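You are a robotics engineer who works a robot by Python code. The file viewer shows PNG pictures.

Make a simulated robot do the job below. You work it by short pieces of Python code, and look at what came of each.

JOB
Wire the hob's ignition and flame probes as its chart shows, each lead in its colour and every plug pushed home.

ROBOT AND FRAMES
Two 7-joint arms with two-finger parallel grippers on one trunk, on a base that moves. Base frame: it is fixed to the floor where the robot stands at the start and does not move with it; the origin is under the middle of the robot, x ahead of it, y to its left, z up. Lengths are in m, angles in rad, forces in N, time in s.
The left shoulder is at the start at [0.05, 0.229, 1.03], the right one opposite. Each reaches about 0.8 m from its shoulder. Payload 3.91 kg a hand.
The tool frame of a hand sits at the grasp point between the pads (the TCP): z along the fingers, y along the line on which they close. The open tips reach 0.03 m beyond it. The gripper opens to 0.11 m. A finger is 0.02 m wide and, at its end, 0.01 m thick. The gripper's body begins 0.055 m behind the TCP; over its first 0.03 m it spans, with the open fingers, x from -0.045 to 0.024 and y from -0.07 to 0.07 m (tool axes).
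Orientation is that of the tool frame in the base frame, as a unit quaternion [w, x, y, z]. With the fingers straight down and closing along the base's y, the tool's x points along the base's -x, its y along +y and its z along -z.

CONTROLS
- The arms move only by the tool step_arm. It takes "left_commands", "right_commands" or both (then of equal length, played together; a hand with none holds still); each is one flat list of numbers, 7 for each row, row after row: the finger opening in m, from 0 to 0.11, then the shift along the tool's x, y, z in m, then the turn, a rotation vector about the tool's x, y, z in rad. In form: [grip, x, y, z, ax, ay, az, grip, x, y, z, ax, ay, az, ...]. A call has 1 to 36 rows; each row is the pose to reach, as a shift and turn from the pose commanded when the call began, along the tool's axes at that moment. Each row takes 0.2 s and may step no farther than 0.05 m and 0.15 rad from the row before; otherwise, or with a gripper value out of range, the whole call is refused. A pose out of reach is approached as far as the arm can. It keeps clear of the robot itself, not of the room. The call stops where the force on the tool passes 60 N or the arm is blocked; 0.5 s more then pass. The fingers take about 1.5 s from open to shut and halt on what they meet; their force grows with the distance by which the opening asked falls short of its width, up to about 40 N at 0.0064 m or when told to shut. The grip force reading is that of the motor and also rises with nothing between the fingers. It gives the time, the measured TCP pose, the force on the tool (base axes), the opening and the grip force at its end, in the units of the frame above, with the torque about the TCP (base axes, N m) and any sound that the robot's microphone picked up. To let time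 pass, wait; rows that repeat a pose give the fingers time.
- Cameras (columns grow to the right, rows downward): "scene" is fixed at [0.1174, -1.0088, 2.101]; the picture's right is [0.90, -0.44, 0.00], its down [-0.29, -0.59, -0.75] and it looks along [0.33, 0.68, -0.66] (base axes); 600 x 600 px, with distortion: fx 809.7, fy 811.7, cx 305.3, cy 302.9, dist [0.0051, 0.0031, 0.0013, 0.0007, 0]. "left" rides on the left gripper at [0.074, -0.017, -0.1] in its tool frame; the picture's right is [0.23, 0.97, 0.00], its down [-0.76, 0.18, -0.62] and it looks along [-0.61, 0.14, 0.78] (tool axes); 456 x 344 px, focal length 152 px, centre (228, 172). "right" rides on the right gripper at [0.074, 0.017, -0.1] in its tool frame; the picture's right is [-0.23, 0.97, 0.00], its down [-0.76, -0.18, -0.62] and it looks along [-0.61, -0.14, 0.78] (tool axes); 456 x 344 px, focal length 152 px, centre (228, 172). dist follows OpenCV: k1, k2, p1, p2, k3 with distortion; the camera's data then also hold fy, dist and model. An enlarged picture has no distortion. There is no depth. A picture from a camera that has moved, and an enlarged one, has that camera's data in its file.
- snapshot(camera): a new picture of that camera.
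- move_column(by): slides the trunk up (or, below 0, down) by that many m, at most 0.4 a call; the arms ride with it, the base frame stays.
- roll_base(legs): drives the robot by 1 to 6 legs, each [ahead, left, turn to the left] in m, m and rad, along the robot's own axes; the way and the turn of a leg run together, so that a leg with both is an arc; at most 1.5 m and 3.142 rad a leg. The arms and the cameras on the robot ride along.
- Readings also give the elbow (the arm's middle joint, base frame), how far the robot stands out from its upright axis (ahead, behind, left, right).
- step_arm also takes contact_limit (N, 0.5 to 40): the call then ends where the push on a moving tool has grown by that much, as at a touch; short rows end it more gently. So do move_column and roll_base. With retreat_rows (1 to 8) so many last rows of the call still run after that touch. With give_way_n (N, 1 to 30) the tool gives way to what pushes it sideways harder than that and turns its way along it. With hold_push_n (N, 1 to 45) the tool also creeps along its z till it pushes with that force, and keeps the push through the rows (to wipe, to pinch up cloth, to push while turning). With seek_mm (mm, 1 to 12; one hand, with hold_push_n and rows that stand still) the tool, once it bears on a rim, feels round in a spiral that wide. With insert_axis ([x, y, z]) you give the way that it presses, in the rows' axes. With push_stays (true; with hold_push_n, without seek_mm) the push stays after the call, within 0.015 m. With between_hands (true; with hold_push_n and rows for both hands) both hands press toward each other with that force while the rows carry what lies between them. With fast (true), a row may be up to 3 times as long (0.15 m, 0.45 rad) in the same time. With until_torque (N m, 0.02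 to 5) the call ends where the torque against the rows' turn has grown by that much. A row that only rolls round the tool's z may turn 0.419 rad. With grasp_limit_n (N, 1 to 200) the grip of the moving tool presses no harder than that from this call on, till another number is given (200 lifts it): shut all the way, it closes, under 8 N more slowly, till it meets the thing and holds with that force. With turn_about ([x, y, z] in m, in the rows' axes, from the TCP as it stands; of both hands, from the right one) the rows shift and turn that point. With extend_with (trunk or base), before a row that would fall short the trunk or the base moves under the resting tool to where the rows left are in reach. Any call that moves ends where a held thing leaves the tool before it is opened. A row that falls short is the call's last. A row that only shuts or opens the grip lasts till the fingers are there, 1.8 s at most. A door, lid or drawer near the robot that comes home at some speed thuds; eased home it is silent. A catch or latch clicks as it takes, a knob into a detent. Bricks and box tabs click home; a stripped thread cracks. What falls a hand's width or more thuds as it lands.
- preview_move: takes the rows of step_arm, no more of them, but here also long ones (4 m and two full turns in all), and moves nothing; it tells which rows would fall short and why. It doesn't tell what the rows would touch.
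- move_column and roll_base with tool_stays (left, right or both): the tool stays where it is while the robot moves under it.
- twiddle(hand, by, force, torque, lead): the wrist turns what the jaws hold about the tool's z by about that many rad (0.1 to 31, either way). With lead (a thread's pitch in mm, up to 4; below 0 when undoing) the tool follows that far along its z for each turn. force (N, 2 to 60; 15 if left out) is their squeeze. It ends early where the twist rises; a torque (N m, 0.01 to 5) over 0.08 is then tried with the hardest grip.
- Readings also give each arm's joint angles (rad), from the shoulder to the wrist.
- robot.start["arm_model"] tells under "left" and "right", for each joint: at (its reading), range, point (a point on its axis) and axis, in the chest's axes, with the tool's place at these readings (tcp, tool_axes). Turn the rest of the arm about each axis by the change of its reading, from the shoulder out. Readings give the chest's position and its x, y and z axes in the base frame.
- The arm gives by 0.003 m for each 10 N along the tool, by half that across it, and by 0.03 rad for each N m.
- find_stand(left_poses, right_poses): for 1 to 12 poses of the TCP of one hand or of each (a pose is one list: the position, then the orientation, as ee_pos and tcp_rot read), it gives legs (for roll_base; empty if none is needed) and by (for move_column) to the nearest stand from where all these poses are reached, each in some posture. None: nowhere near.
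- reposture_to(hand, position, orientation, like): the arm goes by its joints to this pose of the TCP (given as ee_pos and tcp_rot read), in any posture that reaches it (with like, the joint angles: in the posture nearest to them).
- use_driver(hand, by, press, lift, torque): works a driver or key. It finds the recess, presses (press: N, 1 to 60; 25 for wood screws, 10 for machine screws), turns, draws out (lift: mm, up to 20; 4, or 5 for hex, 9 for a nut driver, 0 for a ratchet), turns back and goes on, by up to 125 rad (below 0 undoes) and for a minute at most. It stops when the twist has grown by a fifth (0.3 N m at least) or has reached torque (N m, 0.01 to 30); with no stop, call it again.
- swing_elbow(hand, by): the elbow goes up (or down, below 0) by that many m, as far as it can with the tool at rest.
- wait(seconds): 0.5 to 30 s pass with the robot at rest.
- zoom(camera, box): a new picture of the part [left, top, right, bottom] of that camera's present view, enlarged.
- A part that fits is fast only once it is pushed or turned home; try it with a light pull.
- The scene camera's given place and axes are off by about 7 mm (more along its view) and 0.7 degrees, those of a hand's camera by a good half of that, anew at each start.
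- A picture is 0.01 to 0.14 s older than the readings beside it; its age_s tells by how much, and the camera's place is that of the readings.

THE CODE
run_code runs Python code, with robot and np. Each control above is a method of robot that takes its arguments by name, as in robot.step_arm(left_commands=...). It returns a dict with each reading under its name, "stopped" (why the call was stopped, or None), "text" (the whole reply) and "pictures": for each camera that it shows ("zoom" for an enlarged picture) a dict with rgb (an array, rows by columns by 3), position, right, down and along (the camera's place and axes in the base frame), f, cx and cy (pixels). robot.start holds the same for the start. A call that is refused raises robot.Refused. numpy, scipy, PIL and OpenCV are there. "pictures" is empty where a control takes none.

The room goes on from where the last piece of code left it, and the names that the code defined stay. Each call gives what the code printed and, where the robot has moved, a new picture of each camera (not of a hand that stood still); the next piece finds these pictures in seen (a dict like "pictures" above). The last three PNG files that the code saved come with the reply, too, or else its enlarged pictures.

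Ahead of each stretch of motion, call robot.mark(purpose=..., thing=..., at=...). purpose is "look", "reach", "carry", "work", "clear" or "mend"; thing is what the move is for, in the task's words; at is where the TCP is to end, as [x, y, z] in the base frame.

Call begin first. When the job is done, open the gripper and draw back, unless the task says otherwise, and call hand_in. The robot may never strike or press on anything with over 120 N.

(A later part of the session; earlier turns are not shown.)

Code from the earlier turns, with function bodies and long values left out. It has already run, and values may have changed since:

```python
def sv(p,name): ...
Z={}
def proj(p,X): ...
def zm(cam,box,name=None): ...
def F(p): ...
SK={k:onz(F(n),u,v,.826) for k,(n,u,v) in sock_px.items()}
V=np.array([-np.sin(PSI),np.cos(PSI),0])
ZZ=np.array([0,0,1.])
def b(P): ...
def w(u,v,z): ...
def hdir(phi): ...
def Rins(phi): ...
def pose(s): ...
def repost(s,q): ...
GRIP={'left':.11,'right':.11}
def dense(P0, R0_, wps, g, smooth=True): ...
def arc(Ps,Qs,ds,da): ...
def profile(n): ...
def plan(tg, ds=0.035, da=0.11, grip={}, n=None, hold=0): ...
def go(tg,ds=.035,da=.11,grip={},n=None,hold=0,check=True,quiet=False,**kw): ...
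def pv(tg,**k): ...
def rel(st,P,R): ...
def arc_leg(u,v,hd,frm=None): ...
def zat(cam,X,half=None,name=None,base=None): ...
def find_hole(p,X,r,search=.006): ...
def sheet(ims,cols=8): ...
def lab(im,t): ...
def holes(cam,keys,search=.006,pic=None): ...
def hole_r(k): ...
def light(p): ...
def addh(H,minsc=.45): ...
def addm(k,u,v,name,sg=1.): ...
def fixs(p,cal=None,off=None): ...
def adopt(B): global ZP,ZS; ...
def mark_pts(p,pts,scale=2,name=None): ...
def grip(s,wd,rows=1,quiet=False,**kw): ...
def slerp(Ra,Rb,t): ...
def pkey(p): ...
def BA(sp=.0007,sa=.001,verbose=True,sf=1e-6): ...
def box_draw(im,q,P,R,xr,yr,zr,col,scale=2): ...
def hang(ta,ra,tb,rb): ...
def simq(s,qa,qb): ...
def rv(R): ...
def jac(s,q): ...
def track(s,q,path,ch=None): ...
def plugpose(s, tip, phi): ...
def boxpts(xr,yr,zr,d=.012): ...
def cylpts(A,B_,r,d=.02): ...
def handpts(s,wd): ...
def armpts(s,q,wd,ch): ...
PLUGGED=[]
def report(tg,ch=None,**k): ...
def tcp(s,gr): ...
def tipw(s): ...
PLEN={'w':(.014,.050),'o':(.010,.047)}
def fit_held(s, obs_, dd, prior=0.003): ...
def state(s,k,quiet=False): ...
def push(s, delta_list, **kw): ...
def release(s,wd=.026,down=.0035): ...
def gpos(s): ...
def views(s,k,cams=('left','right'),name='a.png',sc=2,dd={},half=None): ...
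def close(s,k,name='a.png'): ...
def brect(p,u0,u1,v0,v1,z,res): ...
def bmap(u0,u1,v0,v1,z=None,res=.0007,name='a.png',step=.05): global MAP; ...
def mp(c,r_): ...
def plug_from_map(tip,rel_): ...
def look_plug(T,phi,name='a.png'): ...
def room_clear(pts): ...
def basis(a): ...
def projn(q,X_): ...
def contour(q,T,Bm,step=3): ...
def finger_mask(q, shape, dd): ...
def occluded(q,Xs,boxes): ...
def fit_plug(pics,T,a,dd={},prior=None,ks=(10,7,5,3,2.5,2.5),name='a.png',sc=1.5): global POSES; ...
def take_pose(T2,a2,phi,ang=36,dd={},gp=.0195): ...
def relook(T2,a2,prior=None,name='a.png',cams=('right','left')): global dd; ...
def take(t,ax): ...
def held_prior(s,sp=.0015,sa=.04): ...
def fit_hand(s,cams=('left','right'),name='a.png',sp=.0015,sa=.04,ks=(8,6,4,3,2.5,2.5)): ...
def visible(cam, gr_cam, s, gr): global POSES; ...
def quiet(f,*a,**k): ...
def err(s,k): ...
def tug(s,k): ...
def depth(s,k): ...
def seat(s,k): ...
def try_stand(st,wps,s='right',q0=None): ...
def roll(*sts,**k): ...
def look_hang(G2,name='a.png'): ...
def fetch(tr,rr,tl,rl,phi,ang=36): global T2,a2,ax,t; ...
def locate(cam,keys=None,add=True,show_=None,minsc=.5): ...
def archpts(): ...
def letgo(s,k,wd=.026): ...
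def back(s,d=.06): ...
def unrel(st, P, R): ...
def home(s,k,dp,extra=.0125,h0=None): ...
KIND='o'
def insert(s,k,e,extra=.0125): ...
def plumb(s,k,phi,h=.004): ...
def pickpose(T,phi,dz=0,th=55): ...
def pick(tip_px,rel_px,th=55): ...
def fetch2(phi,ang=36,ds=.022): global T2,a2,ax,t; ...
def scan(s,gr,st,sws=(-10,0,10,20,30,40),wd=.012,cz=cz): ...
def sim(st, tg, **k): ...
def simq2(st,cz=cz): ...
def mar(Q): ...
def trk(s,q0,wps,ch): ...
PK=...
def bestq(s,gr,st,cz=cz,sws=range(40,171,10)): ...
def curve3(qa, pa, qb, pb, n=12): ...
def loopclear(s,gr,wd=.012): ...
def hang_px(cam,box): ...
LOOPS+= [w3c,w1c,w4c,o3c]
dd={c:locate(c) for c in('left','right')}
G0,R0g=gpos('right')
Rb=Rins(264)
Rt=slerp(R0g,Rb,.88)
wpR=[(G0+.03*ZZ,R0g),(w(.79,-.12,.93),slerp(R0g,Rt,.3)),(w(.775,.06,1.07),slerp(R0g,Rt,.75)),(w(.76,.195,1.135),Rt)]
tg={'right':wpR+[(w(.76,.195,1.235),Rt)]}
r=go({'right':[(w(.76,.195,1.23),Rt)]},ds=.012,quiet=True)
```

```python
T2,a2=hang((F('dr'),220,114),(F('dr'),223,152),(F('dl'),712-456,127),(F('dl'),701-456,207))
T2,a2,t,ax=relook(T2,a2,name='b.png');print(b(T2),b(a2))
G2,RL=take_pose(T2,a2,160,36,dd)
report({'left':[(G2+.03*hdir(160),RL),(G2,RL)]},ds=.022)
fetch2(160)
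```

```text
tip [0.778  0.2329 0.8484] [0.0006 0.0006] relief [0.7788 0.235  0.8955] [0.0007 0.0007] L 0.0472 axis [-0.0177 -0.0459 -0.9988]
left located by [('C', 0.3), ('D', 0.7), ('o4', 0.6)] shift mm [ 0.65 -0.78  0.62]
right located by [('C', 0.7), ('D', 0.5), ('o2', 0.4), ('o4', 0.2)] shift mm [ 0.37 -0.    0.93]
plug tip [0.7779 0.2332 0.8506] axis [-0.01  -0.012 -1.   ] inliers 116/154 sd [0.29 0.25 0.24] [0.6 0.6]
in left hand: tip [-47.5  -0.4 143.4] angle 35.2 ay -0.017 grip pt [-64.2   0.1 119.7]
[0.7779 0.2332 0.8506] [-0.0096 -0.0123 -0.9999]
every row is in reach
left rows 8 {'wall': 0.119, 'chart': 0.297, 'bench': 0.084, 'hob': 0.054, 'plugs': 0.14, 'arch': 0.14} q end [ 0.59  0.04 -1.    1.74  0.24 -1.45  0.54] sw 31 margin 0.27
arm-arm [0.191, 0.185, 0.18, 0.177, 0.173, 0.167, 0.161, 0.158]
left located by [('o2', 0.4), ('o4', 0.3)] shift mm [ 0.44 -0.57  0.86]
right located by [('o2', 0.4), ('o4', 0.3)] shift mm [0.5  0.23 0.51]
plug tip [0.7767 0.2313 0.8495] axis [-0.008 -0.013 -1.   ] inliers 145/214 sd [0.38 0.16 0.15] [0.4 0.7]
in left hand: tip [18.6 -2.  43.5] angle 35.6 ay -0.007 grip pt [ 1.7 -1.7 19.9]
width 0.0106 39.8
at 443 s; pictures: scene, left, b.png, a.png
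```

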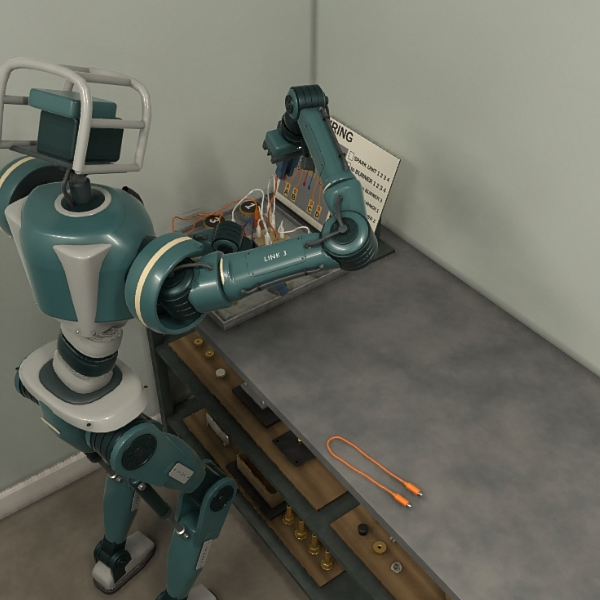

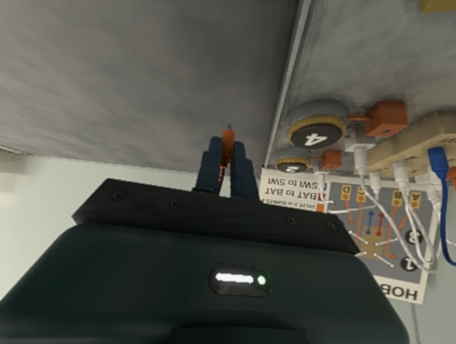

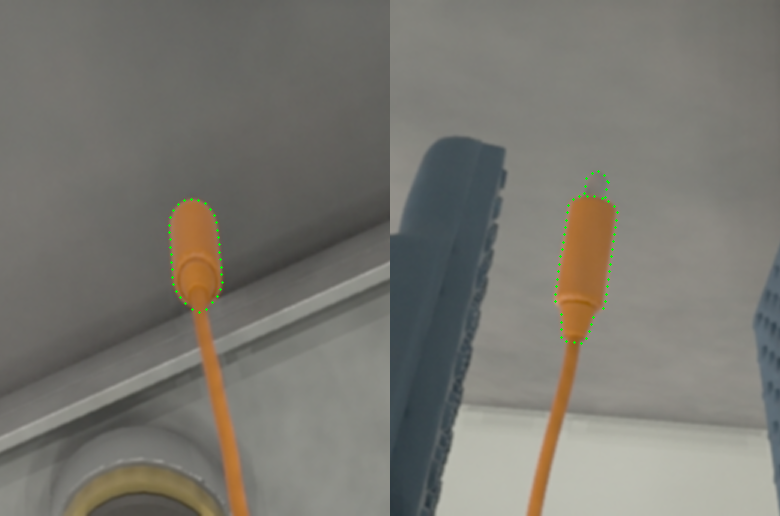

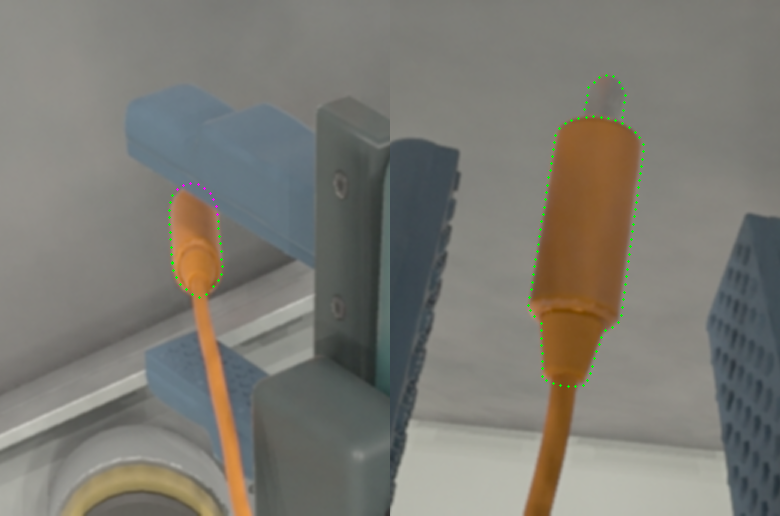

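```python
L_=plugpose('left',SK['C']+.007*ZZ,178)
for Rw_ in [(w(.84,.31,1.02),Rins(250)),(w(.84,.33,1.0),Rins(255)),(w(.82,.30,1.0),Rins(255)),(w(.86,.32,1.0),Rins(265))]: print(visible('right',Rw_,'left',L_))
Rw=(w(.84,.31,1.01),Rins(254))
tg={'left':[(w(.745,.27,.91),Rins(165)),(w(.70,.385,.905),Rins(175)),(L_[0]+.02*ZZ,L_[1]),L_],'right':[(w(.80,.26,1.13),Rins(258)),Rw]};report(tg,ds=.03)
```

```text
[1 1 0 0 0 1 1]
[1 1 0 0 0 1 1]
[1 1 0 0 0 1 1]
[1 1 1 0 0 1 1]
every row is in reach
left rows 11 {'wall': 0.038, 'chart': 0.316, 'bench': 0.067, 'hob': 0.022, 'plugs': 0.051, 'arch': 0.058} q end [ 0.29  0.5  -0.79  2.19  0.18 -1.5   0.69] sw 38 margin 0.28
right rows 11 {'wall': 0.41, 'chart': 0.273, 'bench': 0.216, 'hob': 0.171, 'plugs': 0.164, 'arch': 0.132} q end [ 1.6   0.66 -1.65  1.73  1.58 -0.9  -0.  ] sw 93 margin 0.48
arm-arm [0.148, 0.134, 0.125, 0.131, 0.138, 0.139, 0.144, 0.152, 0.16, 0.166, 0.166]
span [0.34, 0.31, 0.28, 0.26, 0.25, 0.23, 0.23, 0.22, 0.23, 0.23, 0.23]
at 443 s; pictures: scene
```

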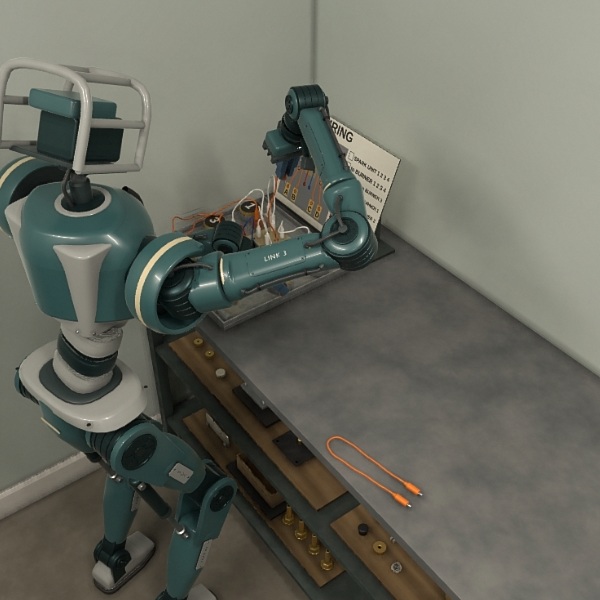

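```python
robot.mark(purpose='carry',thing='orange lead (valve C to burner 2)',at=tcp('left',L_))
r=go(tg,ds=.03)
dd={c:locate(c) for c in('left','right')};fit_hand('left');e=err('left','C')
```

```text
stopped: None t 445.2
left tcp_b [0.6848 0.4176 0.8781] F [0.1, -0.3, -0.1] w 0.0106 g 39.9 q [ 0.29  0.5  -0.79  2.2   0.19 -1.5   0.69] sw 38 elb [0.374 0.619 0.931]
right tcp_b [0.8356 0.2908 1.0287] F [0.2, 0.0, 0.0] w 0.0108 g 40.4 q [ 1.61  0.66 -1.66  1.72  1.6  -0.88 -0.01] sw 94 elb [ 0.701 -0.095  1.201]
base [ 0.313  0.227 12.985] chest z 1.1949 out [0.567, 0.295, 0.436, 0.466]
left located by [('C', 0.2), ('D', 0.3)] shift mm [ 0.09 -0.04  0.95]
right located by [('C', 0.4), ('o2', 0.5), ('o4', 0.1)] shift mm [ 0.37 -0.25 -0.15]
plug tip [0.6947 0.4169 0.833 ] axis [-0.018  0.005 -1.   ] inliers 124/139 sd [0.17 0.13 0.1 ] [0.3 0.3]
left held tip [19.1 -0.1 43.4] was [18.6  0.  43.5] angle 36.5 was 35.6 ay 0.005
left C tip-socket mm [-2.48  1.02  8.15]
at 445 s; pictures: scene, right, left, a.png
```

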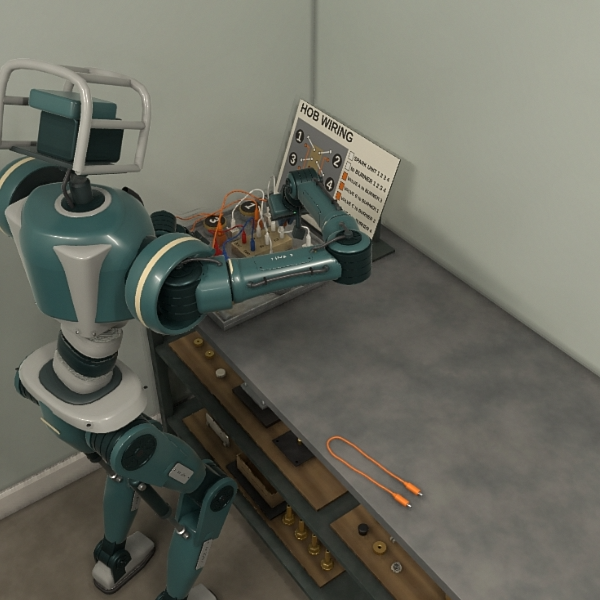

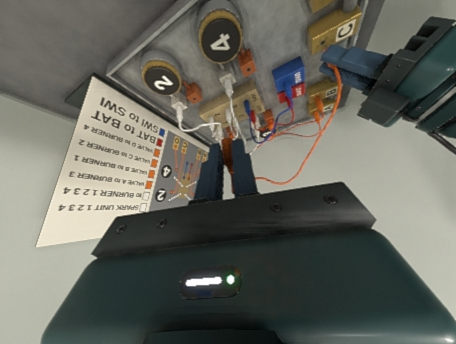

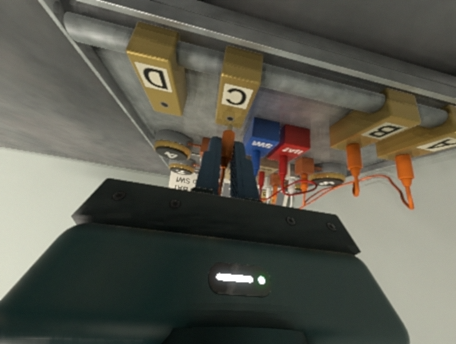

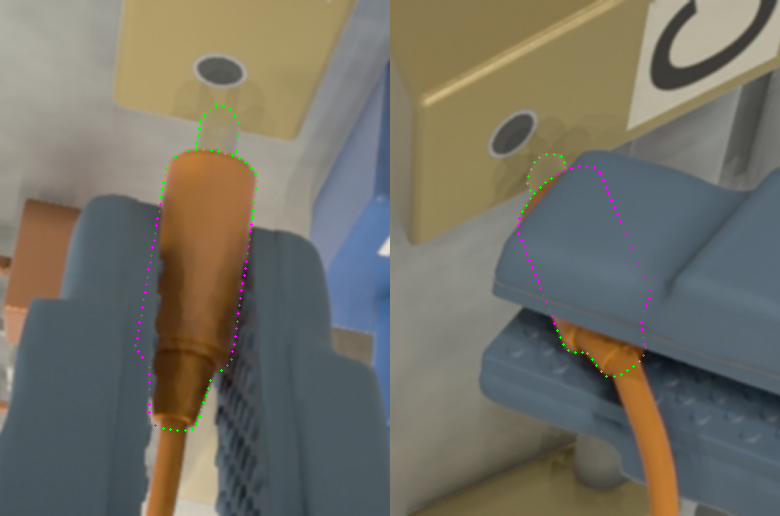

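```python
def seat(s,k):
    e=err(s,k)
    for i in range(2):
        if np.linalg.norm(e[:2])<(.0009 if i==0 else .0012) and e[2]<.008: break
        robot.mark(purpose='work',thing='plug into socket '+k,at=(pose(s)[0]-e-ZZ*PLEN[KIND][0]).tolist())
        d=-e*[.65,.65,1]+ZZ*(.0035 if i==0 else .002);n=max(1,int(np.ceil(np.linalg.norm(d)/.008)));quiet(push,s,[d*(j+1)/n for j in range(n)]);e=err(s,k)
    ok=insert(s,k,e*[.8,.8,1]);print('HOLDS' if ok else 'CHECK');return ok
ok=seat('left','C');close('left','C')
```

```text
left C tip-socket mm [-2.48  1.02  8.15]
left C tip-socket mm [-0.12 -0.54  2.24]
stopped: None | F [ 1.6 -1.1  6.1] T [0.0, -0.09, 0.0] w 0.0106 {}
depth mm 4.6 [ 0.9 -0.3 -4.6] None
stopped: None | F [-3.5  2.5 19.9] T [0.15, -0.06, -0.01] w 0.0107 {'heard': 'snap'}
depth mm 10.3 [  0.7  -0.3 -10.3] snap
stopped: None | F [ 0.1 -0.7 -8.7] T [-0.04, 0.08, -0.01] w 0.0107 {}
pull -8.7 N: depth mm 9.3 None
CHECK
at 451 s; pictures: scene, left, a.png
```

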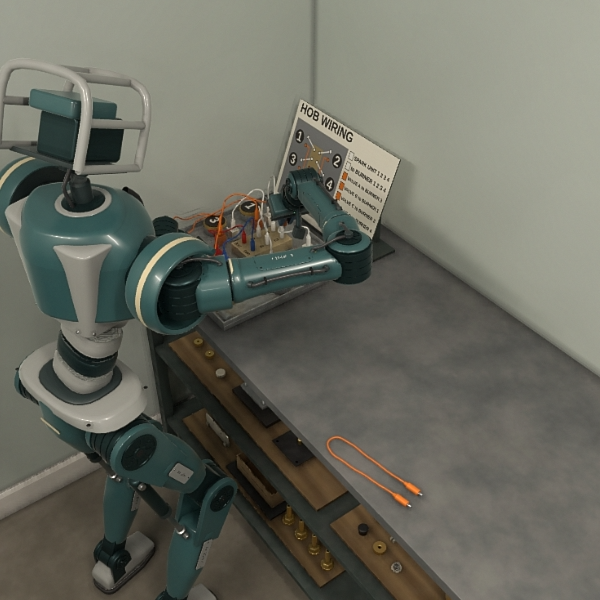

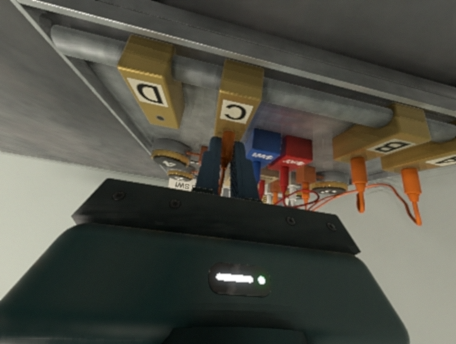

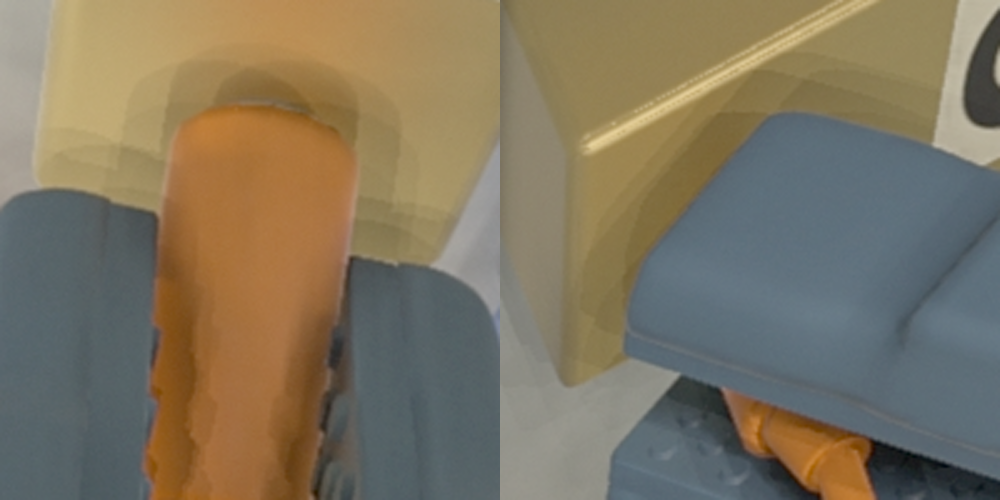

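```python
r=push('left',[-ZZ*z for z in(.006,.012,.012,.012)]);print(depth('left','C'),r.get('heard'));close('left','C','b.png')
P,R=pose('left');robot.mark(purpose='clear',thing='plug in socket C',at=(P-.05*R[:,2]).tolist())
release('left',.026,-.005);PLUGGED.append('C');close('left','C')
```

```text
stopped: None | F [-1.8  1.4 10.7] T [0.05, -0.04, 0.0] w 0.0107 {}
0.01060167814490176 None
released None 0.0259 [-0.1, -0.8, 0.3] None
at 452 s; pictures: scene, left, b.png, a.png
```

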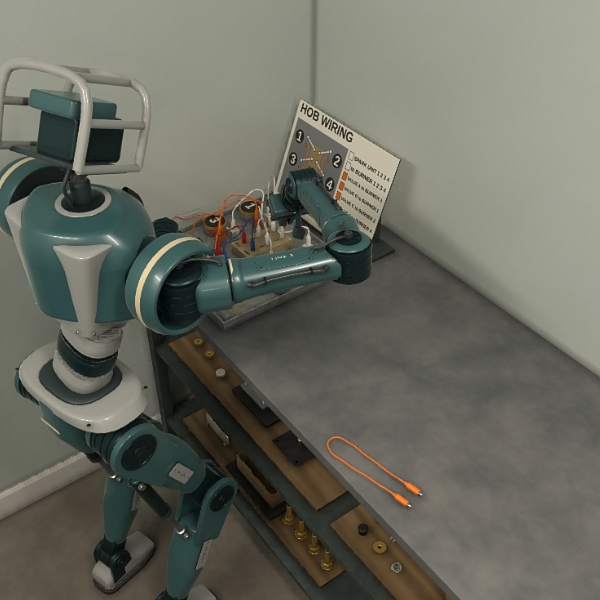

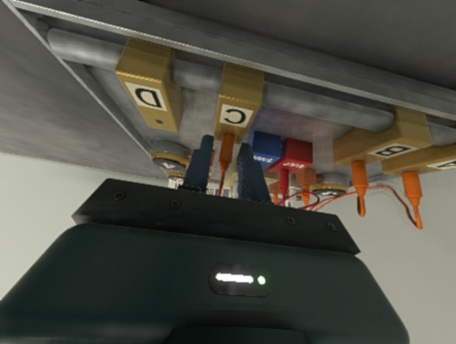

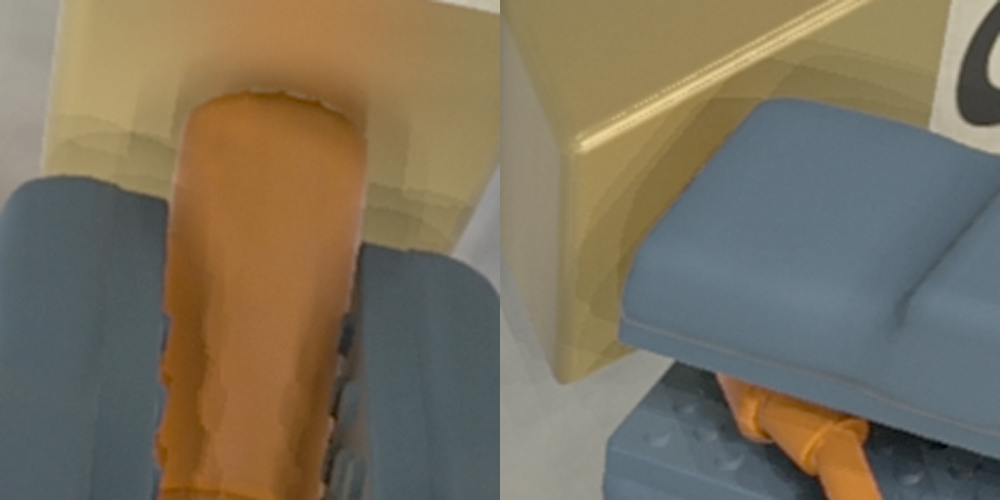

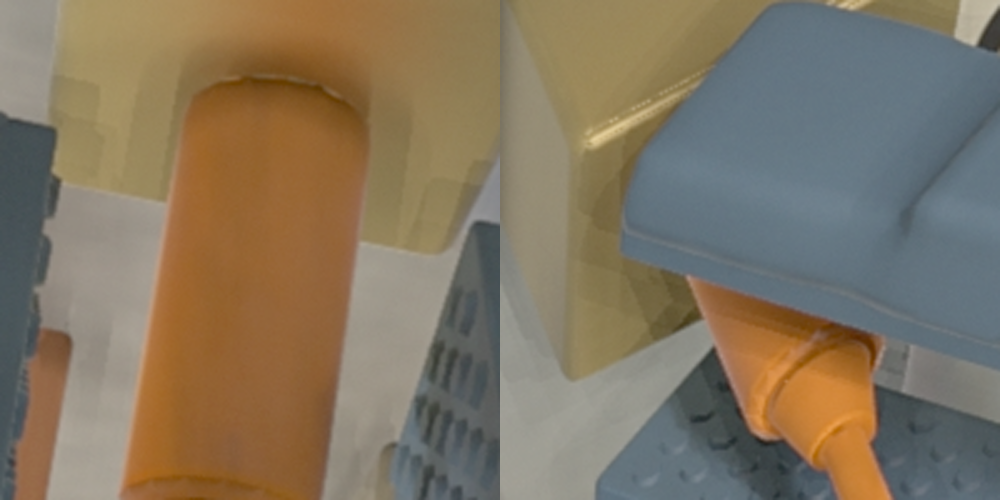

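```python
sv(zm('right',[140,60,250,160],'hr'),'a.png');sv(zm('scene',[265,205,335,275],'hs'),'b.png')
print([proj(F('hr'),x).round(0).tolist() for x in LOOPS[0]],proj(F('hr'),SK['o2']))
```

```text
[[286.0, 241.0], [289.0, 265.0], [315.0, 221.0], [244.0, 225.0], [177.0, 242.0], [176.0, 211.0]] [225.7195 134.4692]
at 452 s; pictures: a.png, b.png
```

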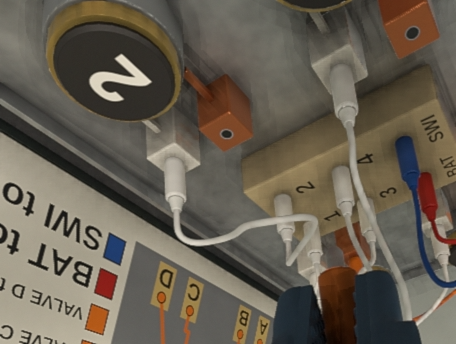

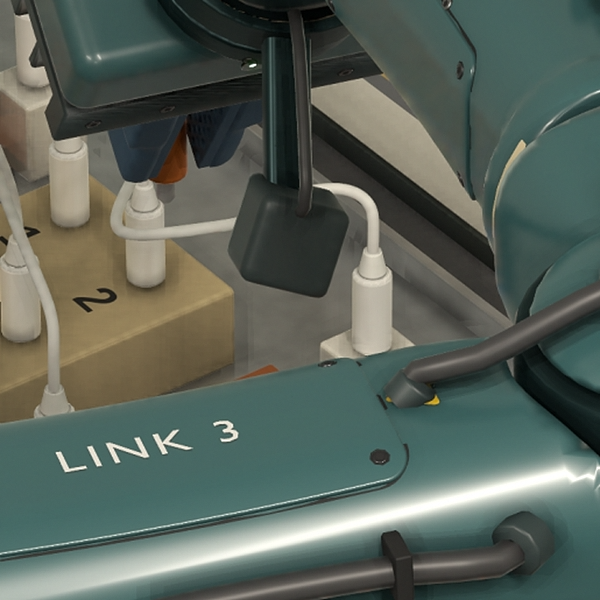

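```python
G_,R_=gpos('left')
Rr_=plugpose('right',SK['o2']+.007*ZZ,252)
tg={'left':[(G_-.045*R_[:,2],R_),(w(.65,.37,.92),Rins(171)),(w(.675,.27,.925),Rins(160))],'right':[(w(.915,.325,.94),Rr_[1]),(w(.925,.35,.88),Rr_[1]),(Rr_[0]+.004*ZZ+.012*hdir(252),Rr_[1]),Rr_]};report(tg,ds=.022)
print(loopclear('right',Rr_))
```

```text
every row is in reach
left rows 12 {'wall': 0.033, 'chart': 0.353, 'bench': 0.053, 'hob': 0.008, 'plugs': 0.004, 'arch': 0.059} q end [ 0.47  0.16 -1.02  2.21  0.2  -1.76  0.61] sw 29 margin 0.11
right rows 12 {'wall': 0.324, 'chart': 0.13, 'bench': 0.065, 'hob': 0.019, 'plugs': 0.019, 'arch': 0.009} q end [ 1.3   0.17 -1.64  0.87  1.71 -0.73 -0.46] sw 90 margin 0.58
arm-arm [0.178, 0.188, 0.192, 0.194, 0.202, 0.201, 0.19, 0.18, 0.169, 0.161, 0.146, 0.136]
span [0.24, 0.24, 0.24, 0.25, 0.26, 0.27, 0.27, 0.26, 0.27, 0.28, 0.29, 0.3]
[0.01, 0.127, 0.072, 0.106, 0.094, 0.045, 0.203, 0.103]
at 452 s; pictures: scene
```

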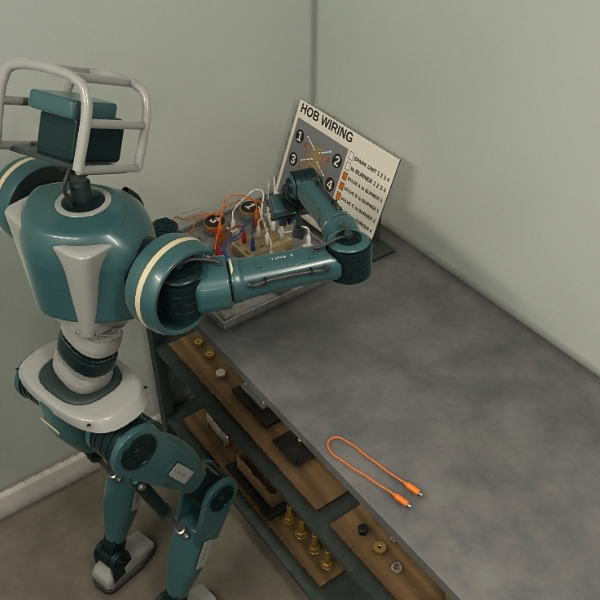

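```python
robot.mark(purpose='carry',thing='orange plug to burner 2',at=tcp('right',Rr_))
r=go(tg,ds=.022,grip={})
dd={c:locate(c) for c in('left','right')};fit_hand('right',sp=.002,ks=(12,8,6,4,3,2.5));e=err('right','o2')
```

```text
stopped: None t 455.2
left tcp_b [0.6645 0.2736 0.9411] F [0.2, 0.3, 0.0] w 0.0259 g 0.0 q [ 0.48  0.17 -1.02  2.21  0.21 -1.75  0.62] sw 30 elb [0.449 0.535 0.926]
right tcp_b [0.9284 0.3781 0.8748] F [-0.4, -0.7, -0.1] w 0.011 g 39.8 q [ 1.29  0.18 -1.62  0.87  1.68 -0.74 -0.45] sw 88 elb [0.712 0.048 1.108]
base [ 0.313  0.227 12.985] chest z 1.194 out [0.675, 0.295, 0.337, 0.327]
left located by [('D', 0.1), ('o4', 0.2)] shift mm [0.03 0.5  1.48]
right located by [('o2', 0.6), ('o4', 0.5)] shift mm [0.11 0.69 0.75]
plug tip [0.9348 0.3961 0.8285] axis [ 0.011  0.001 -1.   ] inliers 99/109 sd [0.18 0.36 0.21] [1.3 0.3]
right held tip [10.1  0.1 48.9] was [10.7  0.  46.1] angle 35.0 was 35.4 ay -0.007
right o2 tip-socket mm [-0.56  2.09  3.89]
at 455 s; pictures: scene, right, left, a.png
```

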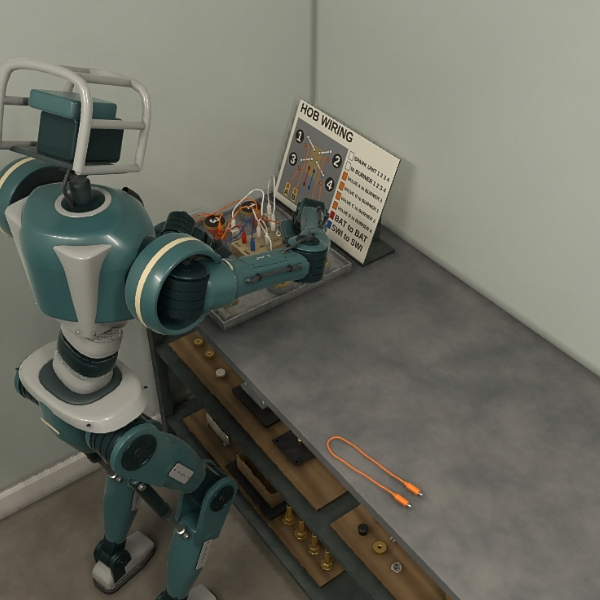

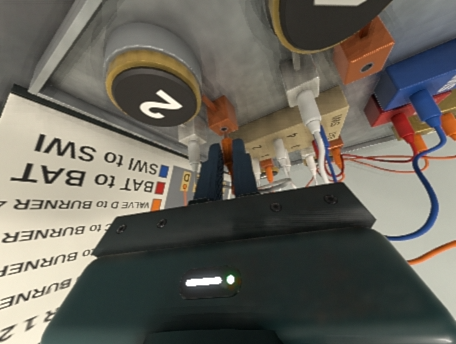

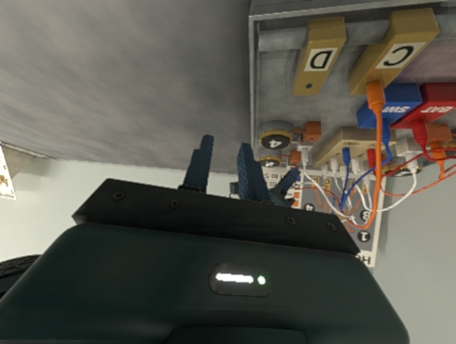

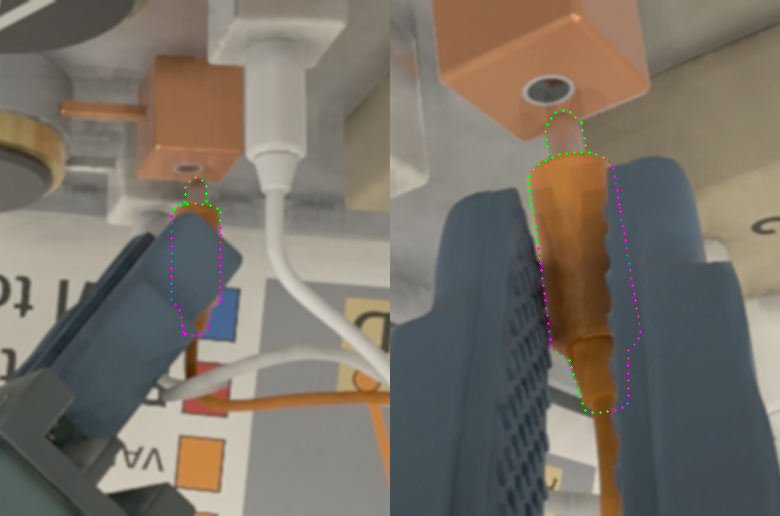

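```python
ok=seat('right','o2');close('right','o2')
```

```text
right o2 tip-socket mm [-0.56  2.09  3.89]
right o2 tip-socket mm [0.88 0.16 3.84]
stopped: stopped in row 7 (right hand): the force on the tool changed by as much as was asked; the commanded pose now lies on the row's line, as far along as the tool got | F [-0.2 -0.8  0.6] T [0.0, -0.03, -0.01] w 0.011 {}
depth mm 4.1 [-0.1 -0.2 -4.1] None
stopped: None | F [-5.2 -5.6 20.3] T [0.17, 0.1, 0.09] w 0.011 {'heard': 'snap'}
depth mm 8.9 [ 0.8 -0.2 -8.9] snap
stopped: None | F [ 0.   2.1 -2.8] T [0.04, -0.06, -0.07] w 0.011 {}
pull -2.8 N: depth mm 8.8 None
HOLDS
at 461 s; pictures: scene, right, a.png
```

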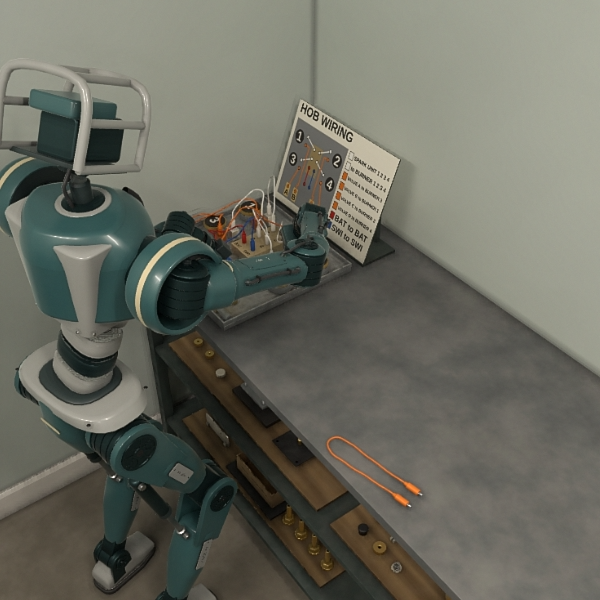

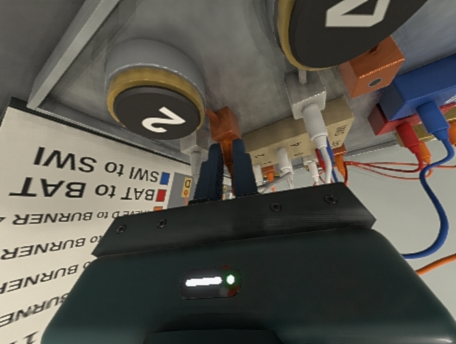

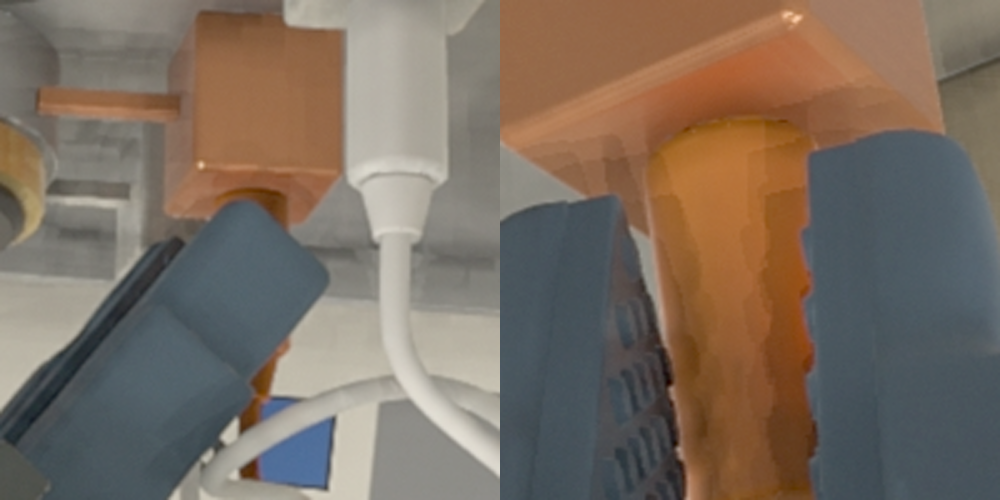

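```python
letgo('right','o2',.022);back('right',.065)
sv(zm('right',[150,70,456,280],'hr'),'a.png');sv(zm('left',[250,70,456,270],'hl'),'b.png')
T,phi=PK['O4'];Gp,Rp=pickpose(T,phi,.025)
G_,R_=gpos('right');print(b(G_))
tg={'right':[(w(.895,.29,.95),slerp(R_,Rp,.08)),(w(.80,0.0,.98),slerp(R_,Rp,.6)),(Gp+.06*ZZ+.03*V,Rp),(Gp,Rp)]}
report(tg,ds=.047,da=.14,grip={'right':.026})
```

```text
released None 0.0217 [0.9, 0.7, 0.2] None
back None [-0.4, 0.0, -0.2] None
[0.9236 0.359  0.8947]
every row is in reach
right rows 19 {'wall': 0.372, 'chart': 0.156, 'bench': 0.026, 'hob': 0.066, 'plugs': 0.06, 'arch': 0.032} q end [ 1.58  1.51 -2.51  1.85  0.46 -1.41 -0.56] sw 130 margin 0.05
arm-arm [0.149, 0.147, 0.153, 0.151, 0.151, 0.154, 0.167, 0.186, 0.206, 0.221, 0.221, 0.224, 0.23, 0.244, 0.25, 0.253, 0.253, 0.25, 0.249]
at 464 s; pictures: scene, right, a.png, b.png
```

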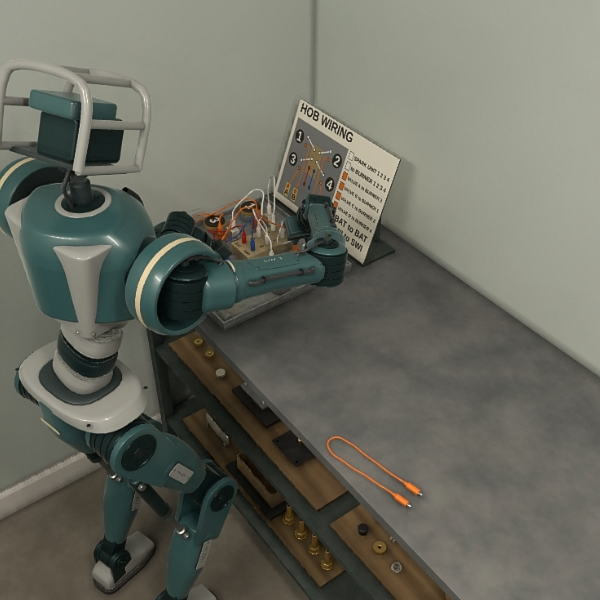

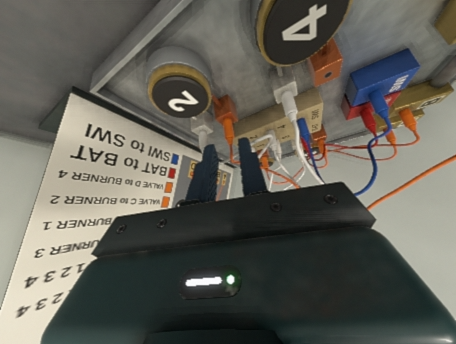

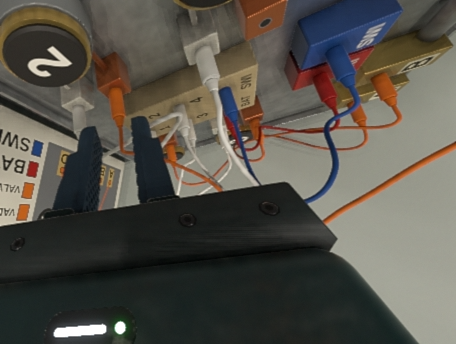

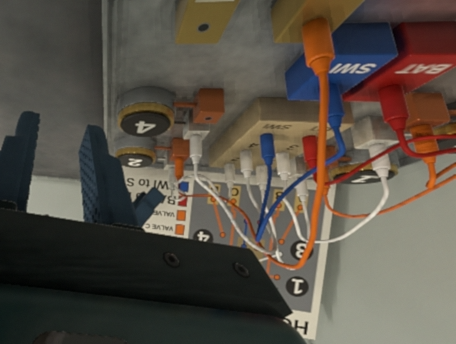

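```python
robot.mark(purpose='reach',thing='orange lead (valve D to burner 4)',at=tcp('right',(Gp,Rp)))
r=go(tg,ds=.047,da=.14,grip={'right':.026})
look_plug(T,phi)
zm('scene',[160,155,345,335],'hob0');sv(Z['hob0'],'b.png')
```

```text
stopped: None t 467.9
left tcp_b [0.6643 0.2751 0.9413] F [-0.2, 1.0, 0.2] w 0.0259 g 0.0 q [ 0.48  0.17 -1.02  2.21  0.21 -1.76  0.62] sw 30 elb [0.454 0.529 0.925]
right tcp_b [ 0.6822 -0.3228  0.8313] F [-0.1, 0.0, 0.6] w 0.0256 g 0.0 q [ 1.42  1.53 -2.34  1.85  0.45 -1.42 -0.59] sw 129 elb [ 0.506 -0.278  1.174]
base [ 0.313  0.227 12.985] chest z 1.1925 out [0.387, 0.295, 0.336, 0.653]
at 468 s; pictures: scene, right, a.png, b.png
```

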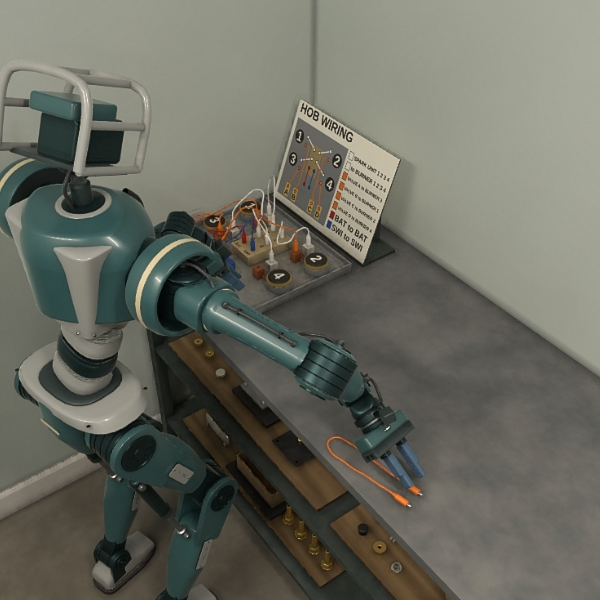

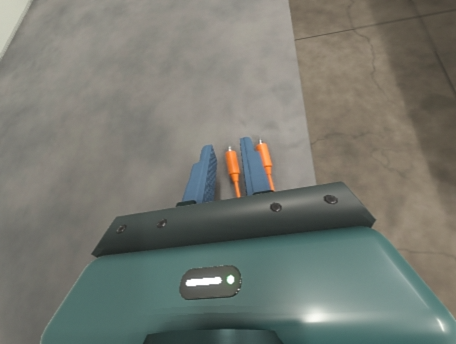

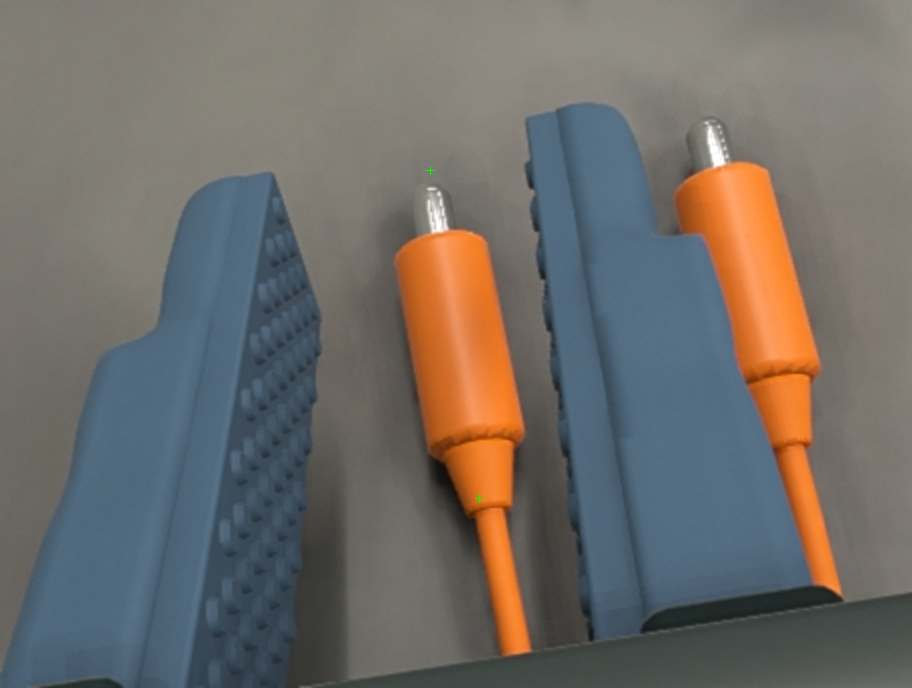

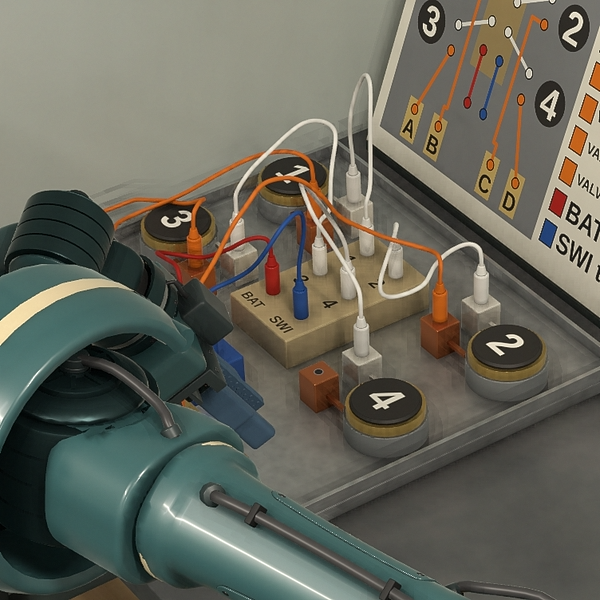

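```python
GRIP['right']=.024
G,R,a=pick((431,185),(491,509),55)
G0,R0g=gpos('right');Rb=Rins(266);Rt=slerp(R0g,Rb,.88)
wpR=[(G0+.03*ZZ,R0g),(w(.73,-.23,.93),slerp(R0g,Rt,.3)),(w(.77,.0,1.07),slerp(R0g,Rt,.75)),(w(.76,.195,1.135),Rt)]
tg={'right':wpR+[(w(.76,.195,1.235),Rt)]};report(tg,ds=.037,da=.11)
```

```text
tip [ 0.6889 -0.3649  0.7874] L 0.0450 phi 279.8
down: None
width 0.0108 grip 40.3 F [-0.4, 1.0, -0.5]
C1 z 0.7799
{'tip': array([0.0104, 0.    , 0.0461]), 'ax': array([0.5728, 0.    , 0.8197])}
every row is in reach
right rows 22 {'wall': 0.529, 'chart': 9.0, 'bench': 0.013, 'hob': 9.0, 'plugs': 0.347, 'arch': 0.318} q end [ 2.1   0.83 -1.48  1.74  2.13 -1.56 -0.27] sw 87 margin 0.26
arm-arm [0.247, 0.251, 0.253, 0.254, 0.254, 0.254, 0.252, 0.251, 0.249, 0.247, 0.246, 0.245, 0.244, 0.236, 0.212, 0.189, 0.169, 0.154, 0.162, 0.18, 0.191, 0.198]
at 470 s; pictures: scene, right, a.png
```

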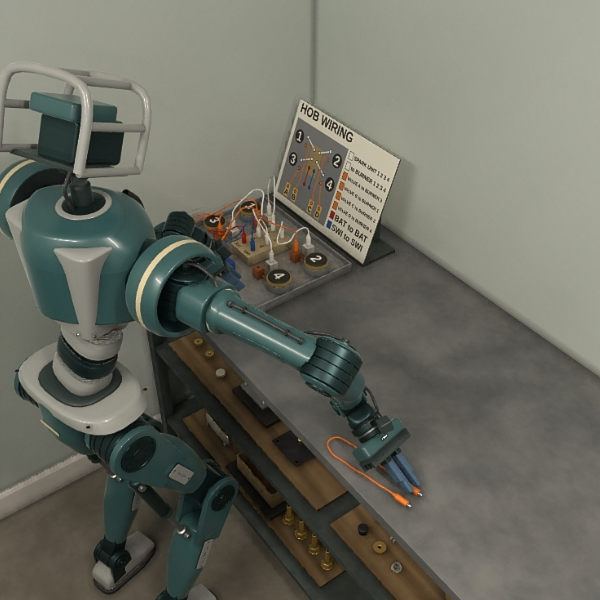

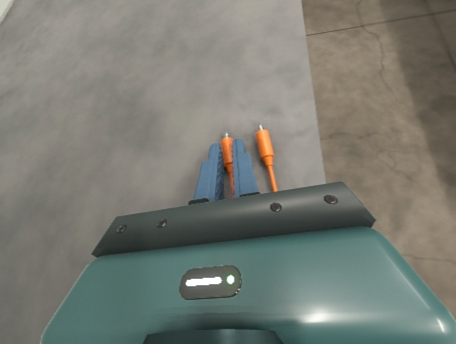

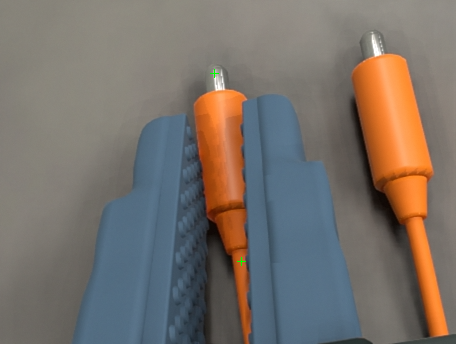

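```python
robot.mark(purpose='carry',thing='orange lead (valve D to burner 4)',at=tcp('right',(w(.76,.195,1.23),Rt)))
r=go({'right':wpR,'left':[gpos('left')]},ds=.037,da=.11,grip={'left':.04},quiet=True);print(r['stopped'])
r=go({'right':[(w(.76,.195,1.23),Rt)]},ds=.012,quiet=True);print(r['stopped'])
```

```text
None
None
at 477 s; pictures: scene, right, left
```

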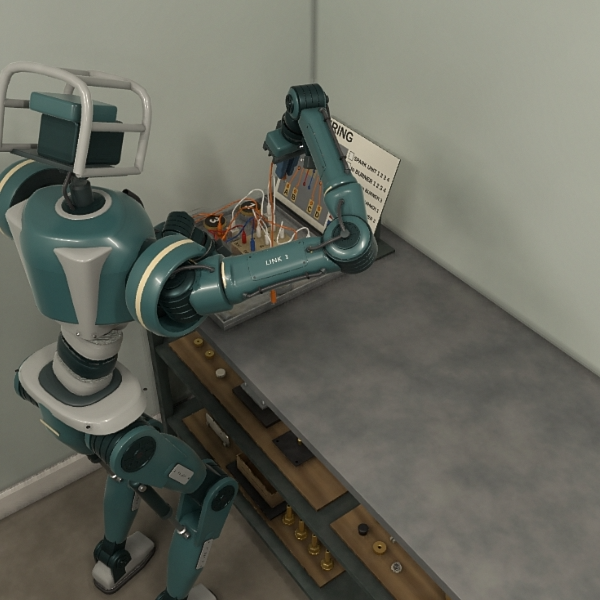

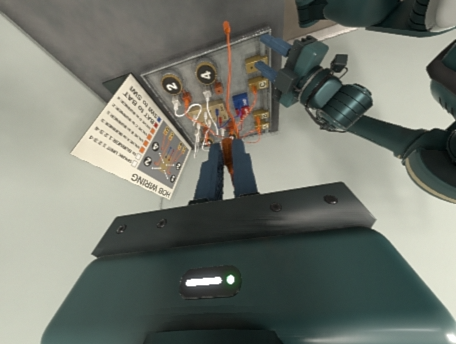

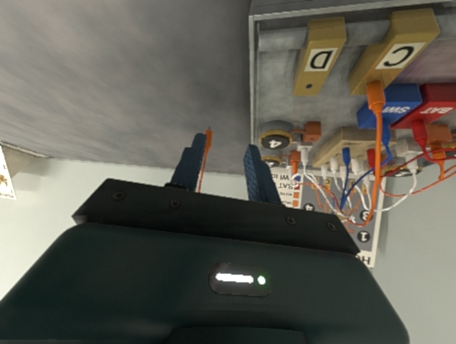

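```python
print([hang_px('left',(205,130,245,185)) for i in range(8)])
look_hang(w(.775,.23,.88))
```

```text
[(np.float64(207.7), np.float64(141.6), 56), (np.float64(207.7), np.float64(141.6), 56), (np.float64(207.8), np.float64(141.5), 53), (np.float64(207.7), np.float64(141.7), 55), (np.float64(207.7), np.float64(141.7), 55), (np.float64(207.7), np.float64(141.7), 55), (np.float64(207.7), np.float64(141.8), 54), (np.float64(207.7), np.float64(141.7), 55)]
at 477 s; pictures: a.png
```

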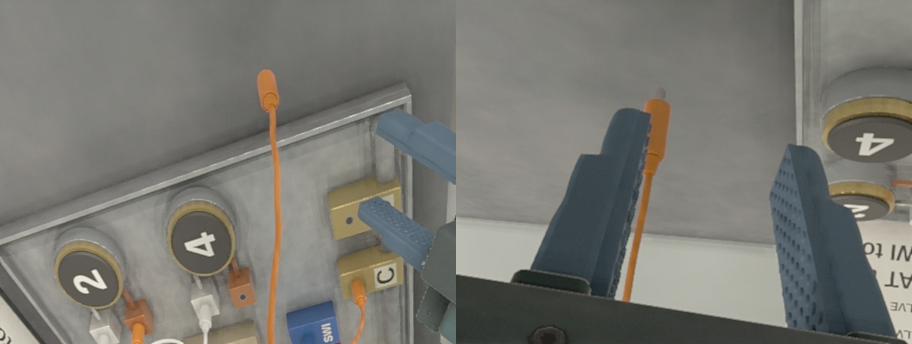

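```python
T2,a2=hang((F('dr'),265,71),(F('dr'),272,109),(F('dl'),661-456,88),(F('dl'),649-456,174))
T2,a2,t,ax=relook(T2,a2,name='b.png');print(b(T2),b(a2))
G2,RL=take_pose(T2,a2,160,36,dd)
report({'left':[(G2+.03*hdir(160),RL),(G2,RL)]},ds=.022)
```

```text
tip [0.7438 0.2211 0.8509] [0. 0.] relief [0.7428 0.2246 0.8967] [0.0009 0.0009] L 0.046 axis [ 0.0208 -0.0767 -0.9968]
left located by [('D', 0.3), ('o4', 0.4)] shift mm [-0.07  0.38  1.68]
right located by [('D', 0.2), ('o4', 0.3)] shift mm [ 0.81 -0.99 -0.26]
plug tip [0.7451 0.221  0.8522] axis [ 0.02  -0.039 -0.999] inliers 128/135 sd [0.28 0.22 0.21] [0.5 0.7]
in left hand: tip [-24.6 -21.5 127.7] angle 33.4 ay -0.029 grip pt [-40.6 -20.7 103.5]
[0.7451 0.221  0.8522] [ 0.0196 -0.0395 -0.999 ]
every row is in reach
left rows 7 {'wall': 0.124, 'chart': 0.358, 'bench': 0.084, 'hob': 0.07, 'plugs': 0.124, 'arch': 0.163} q end [ 0.52  0.05 -1.04  1.86  0.17 -1.48  0.6 ] sw 29 margin 0.27
arm-arm [0.192, 0.19, 0.189, 0.189, 0.183, 0.176, 0.172]
at 477 s; pictures: scene, b.png
```

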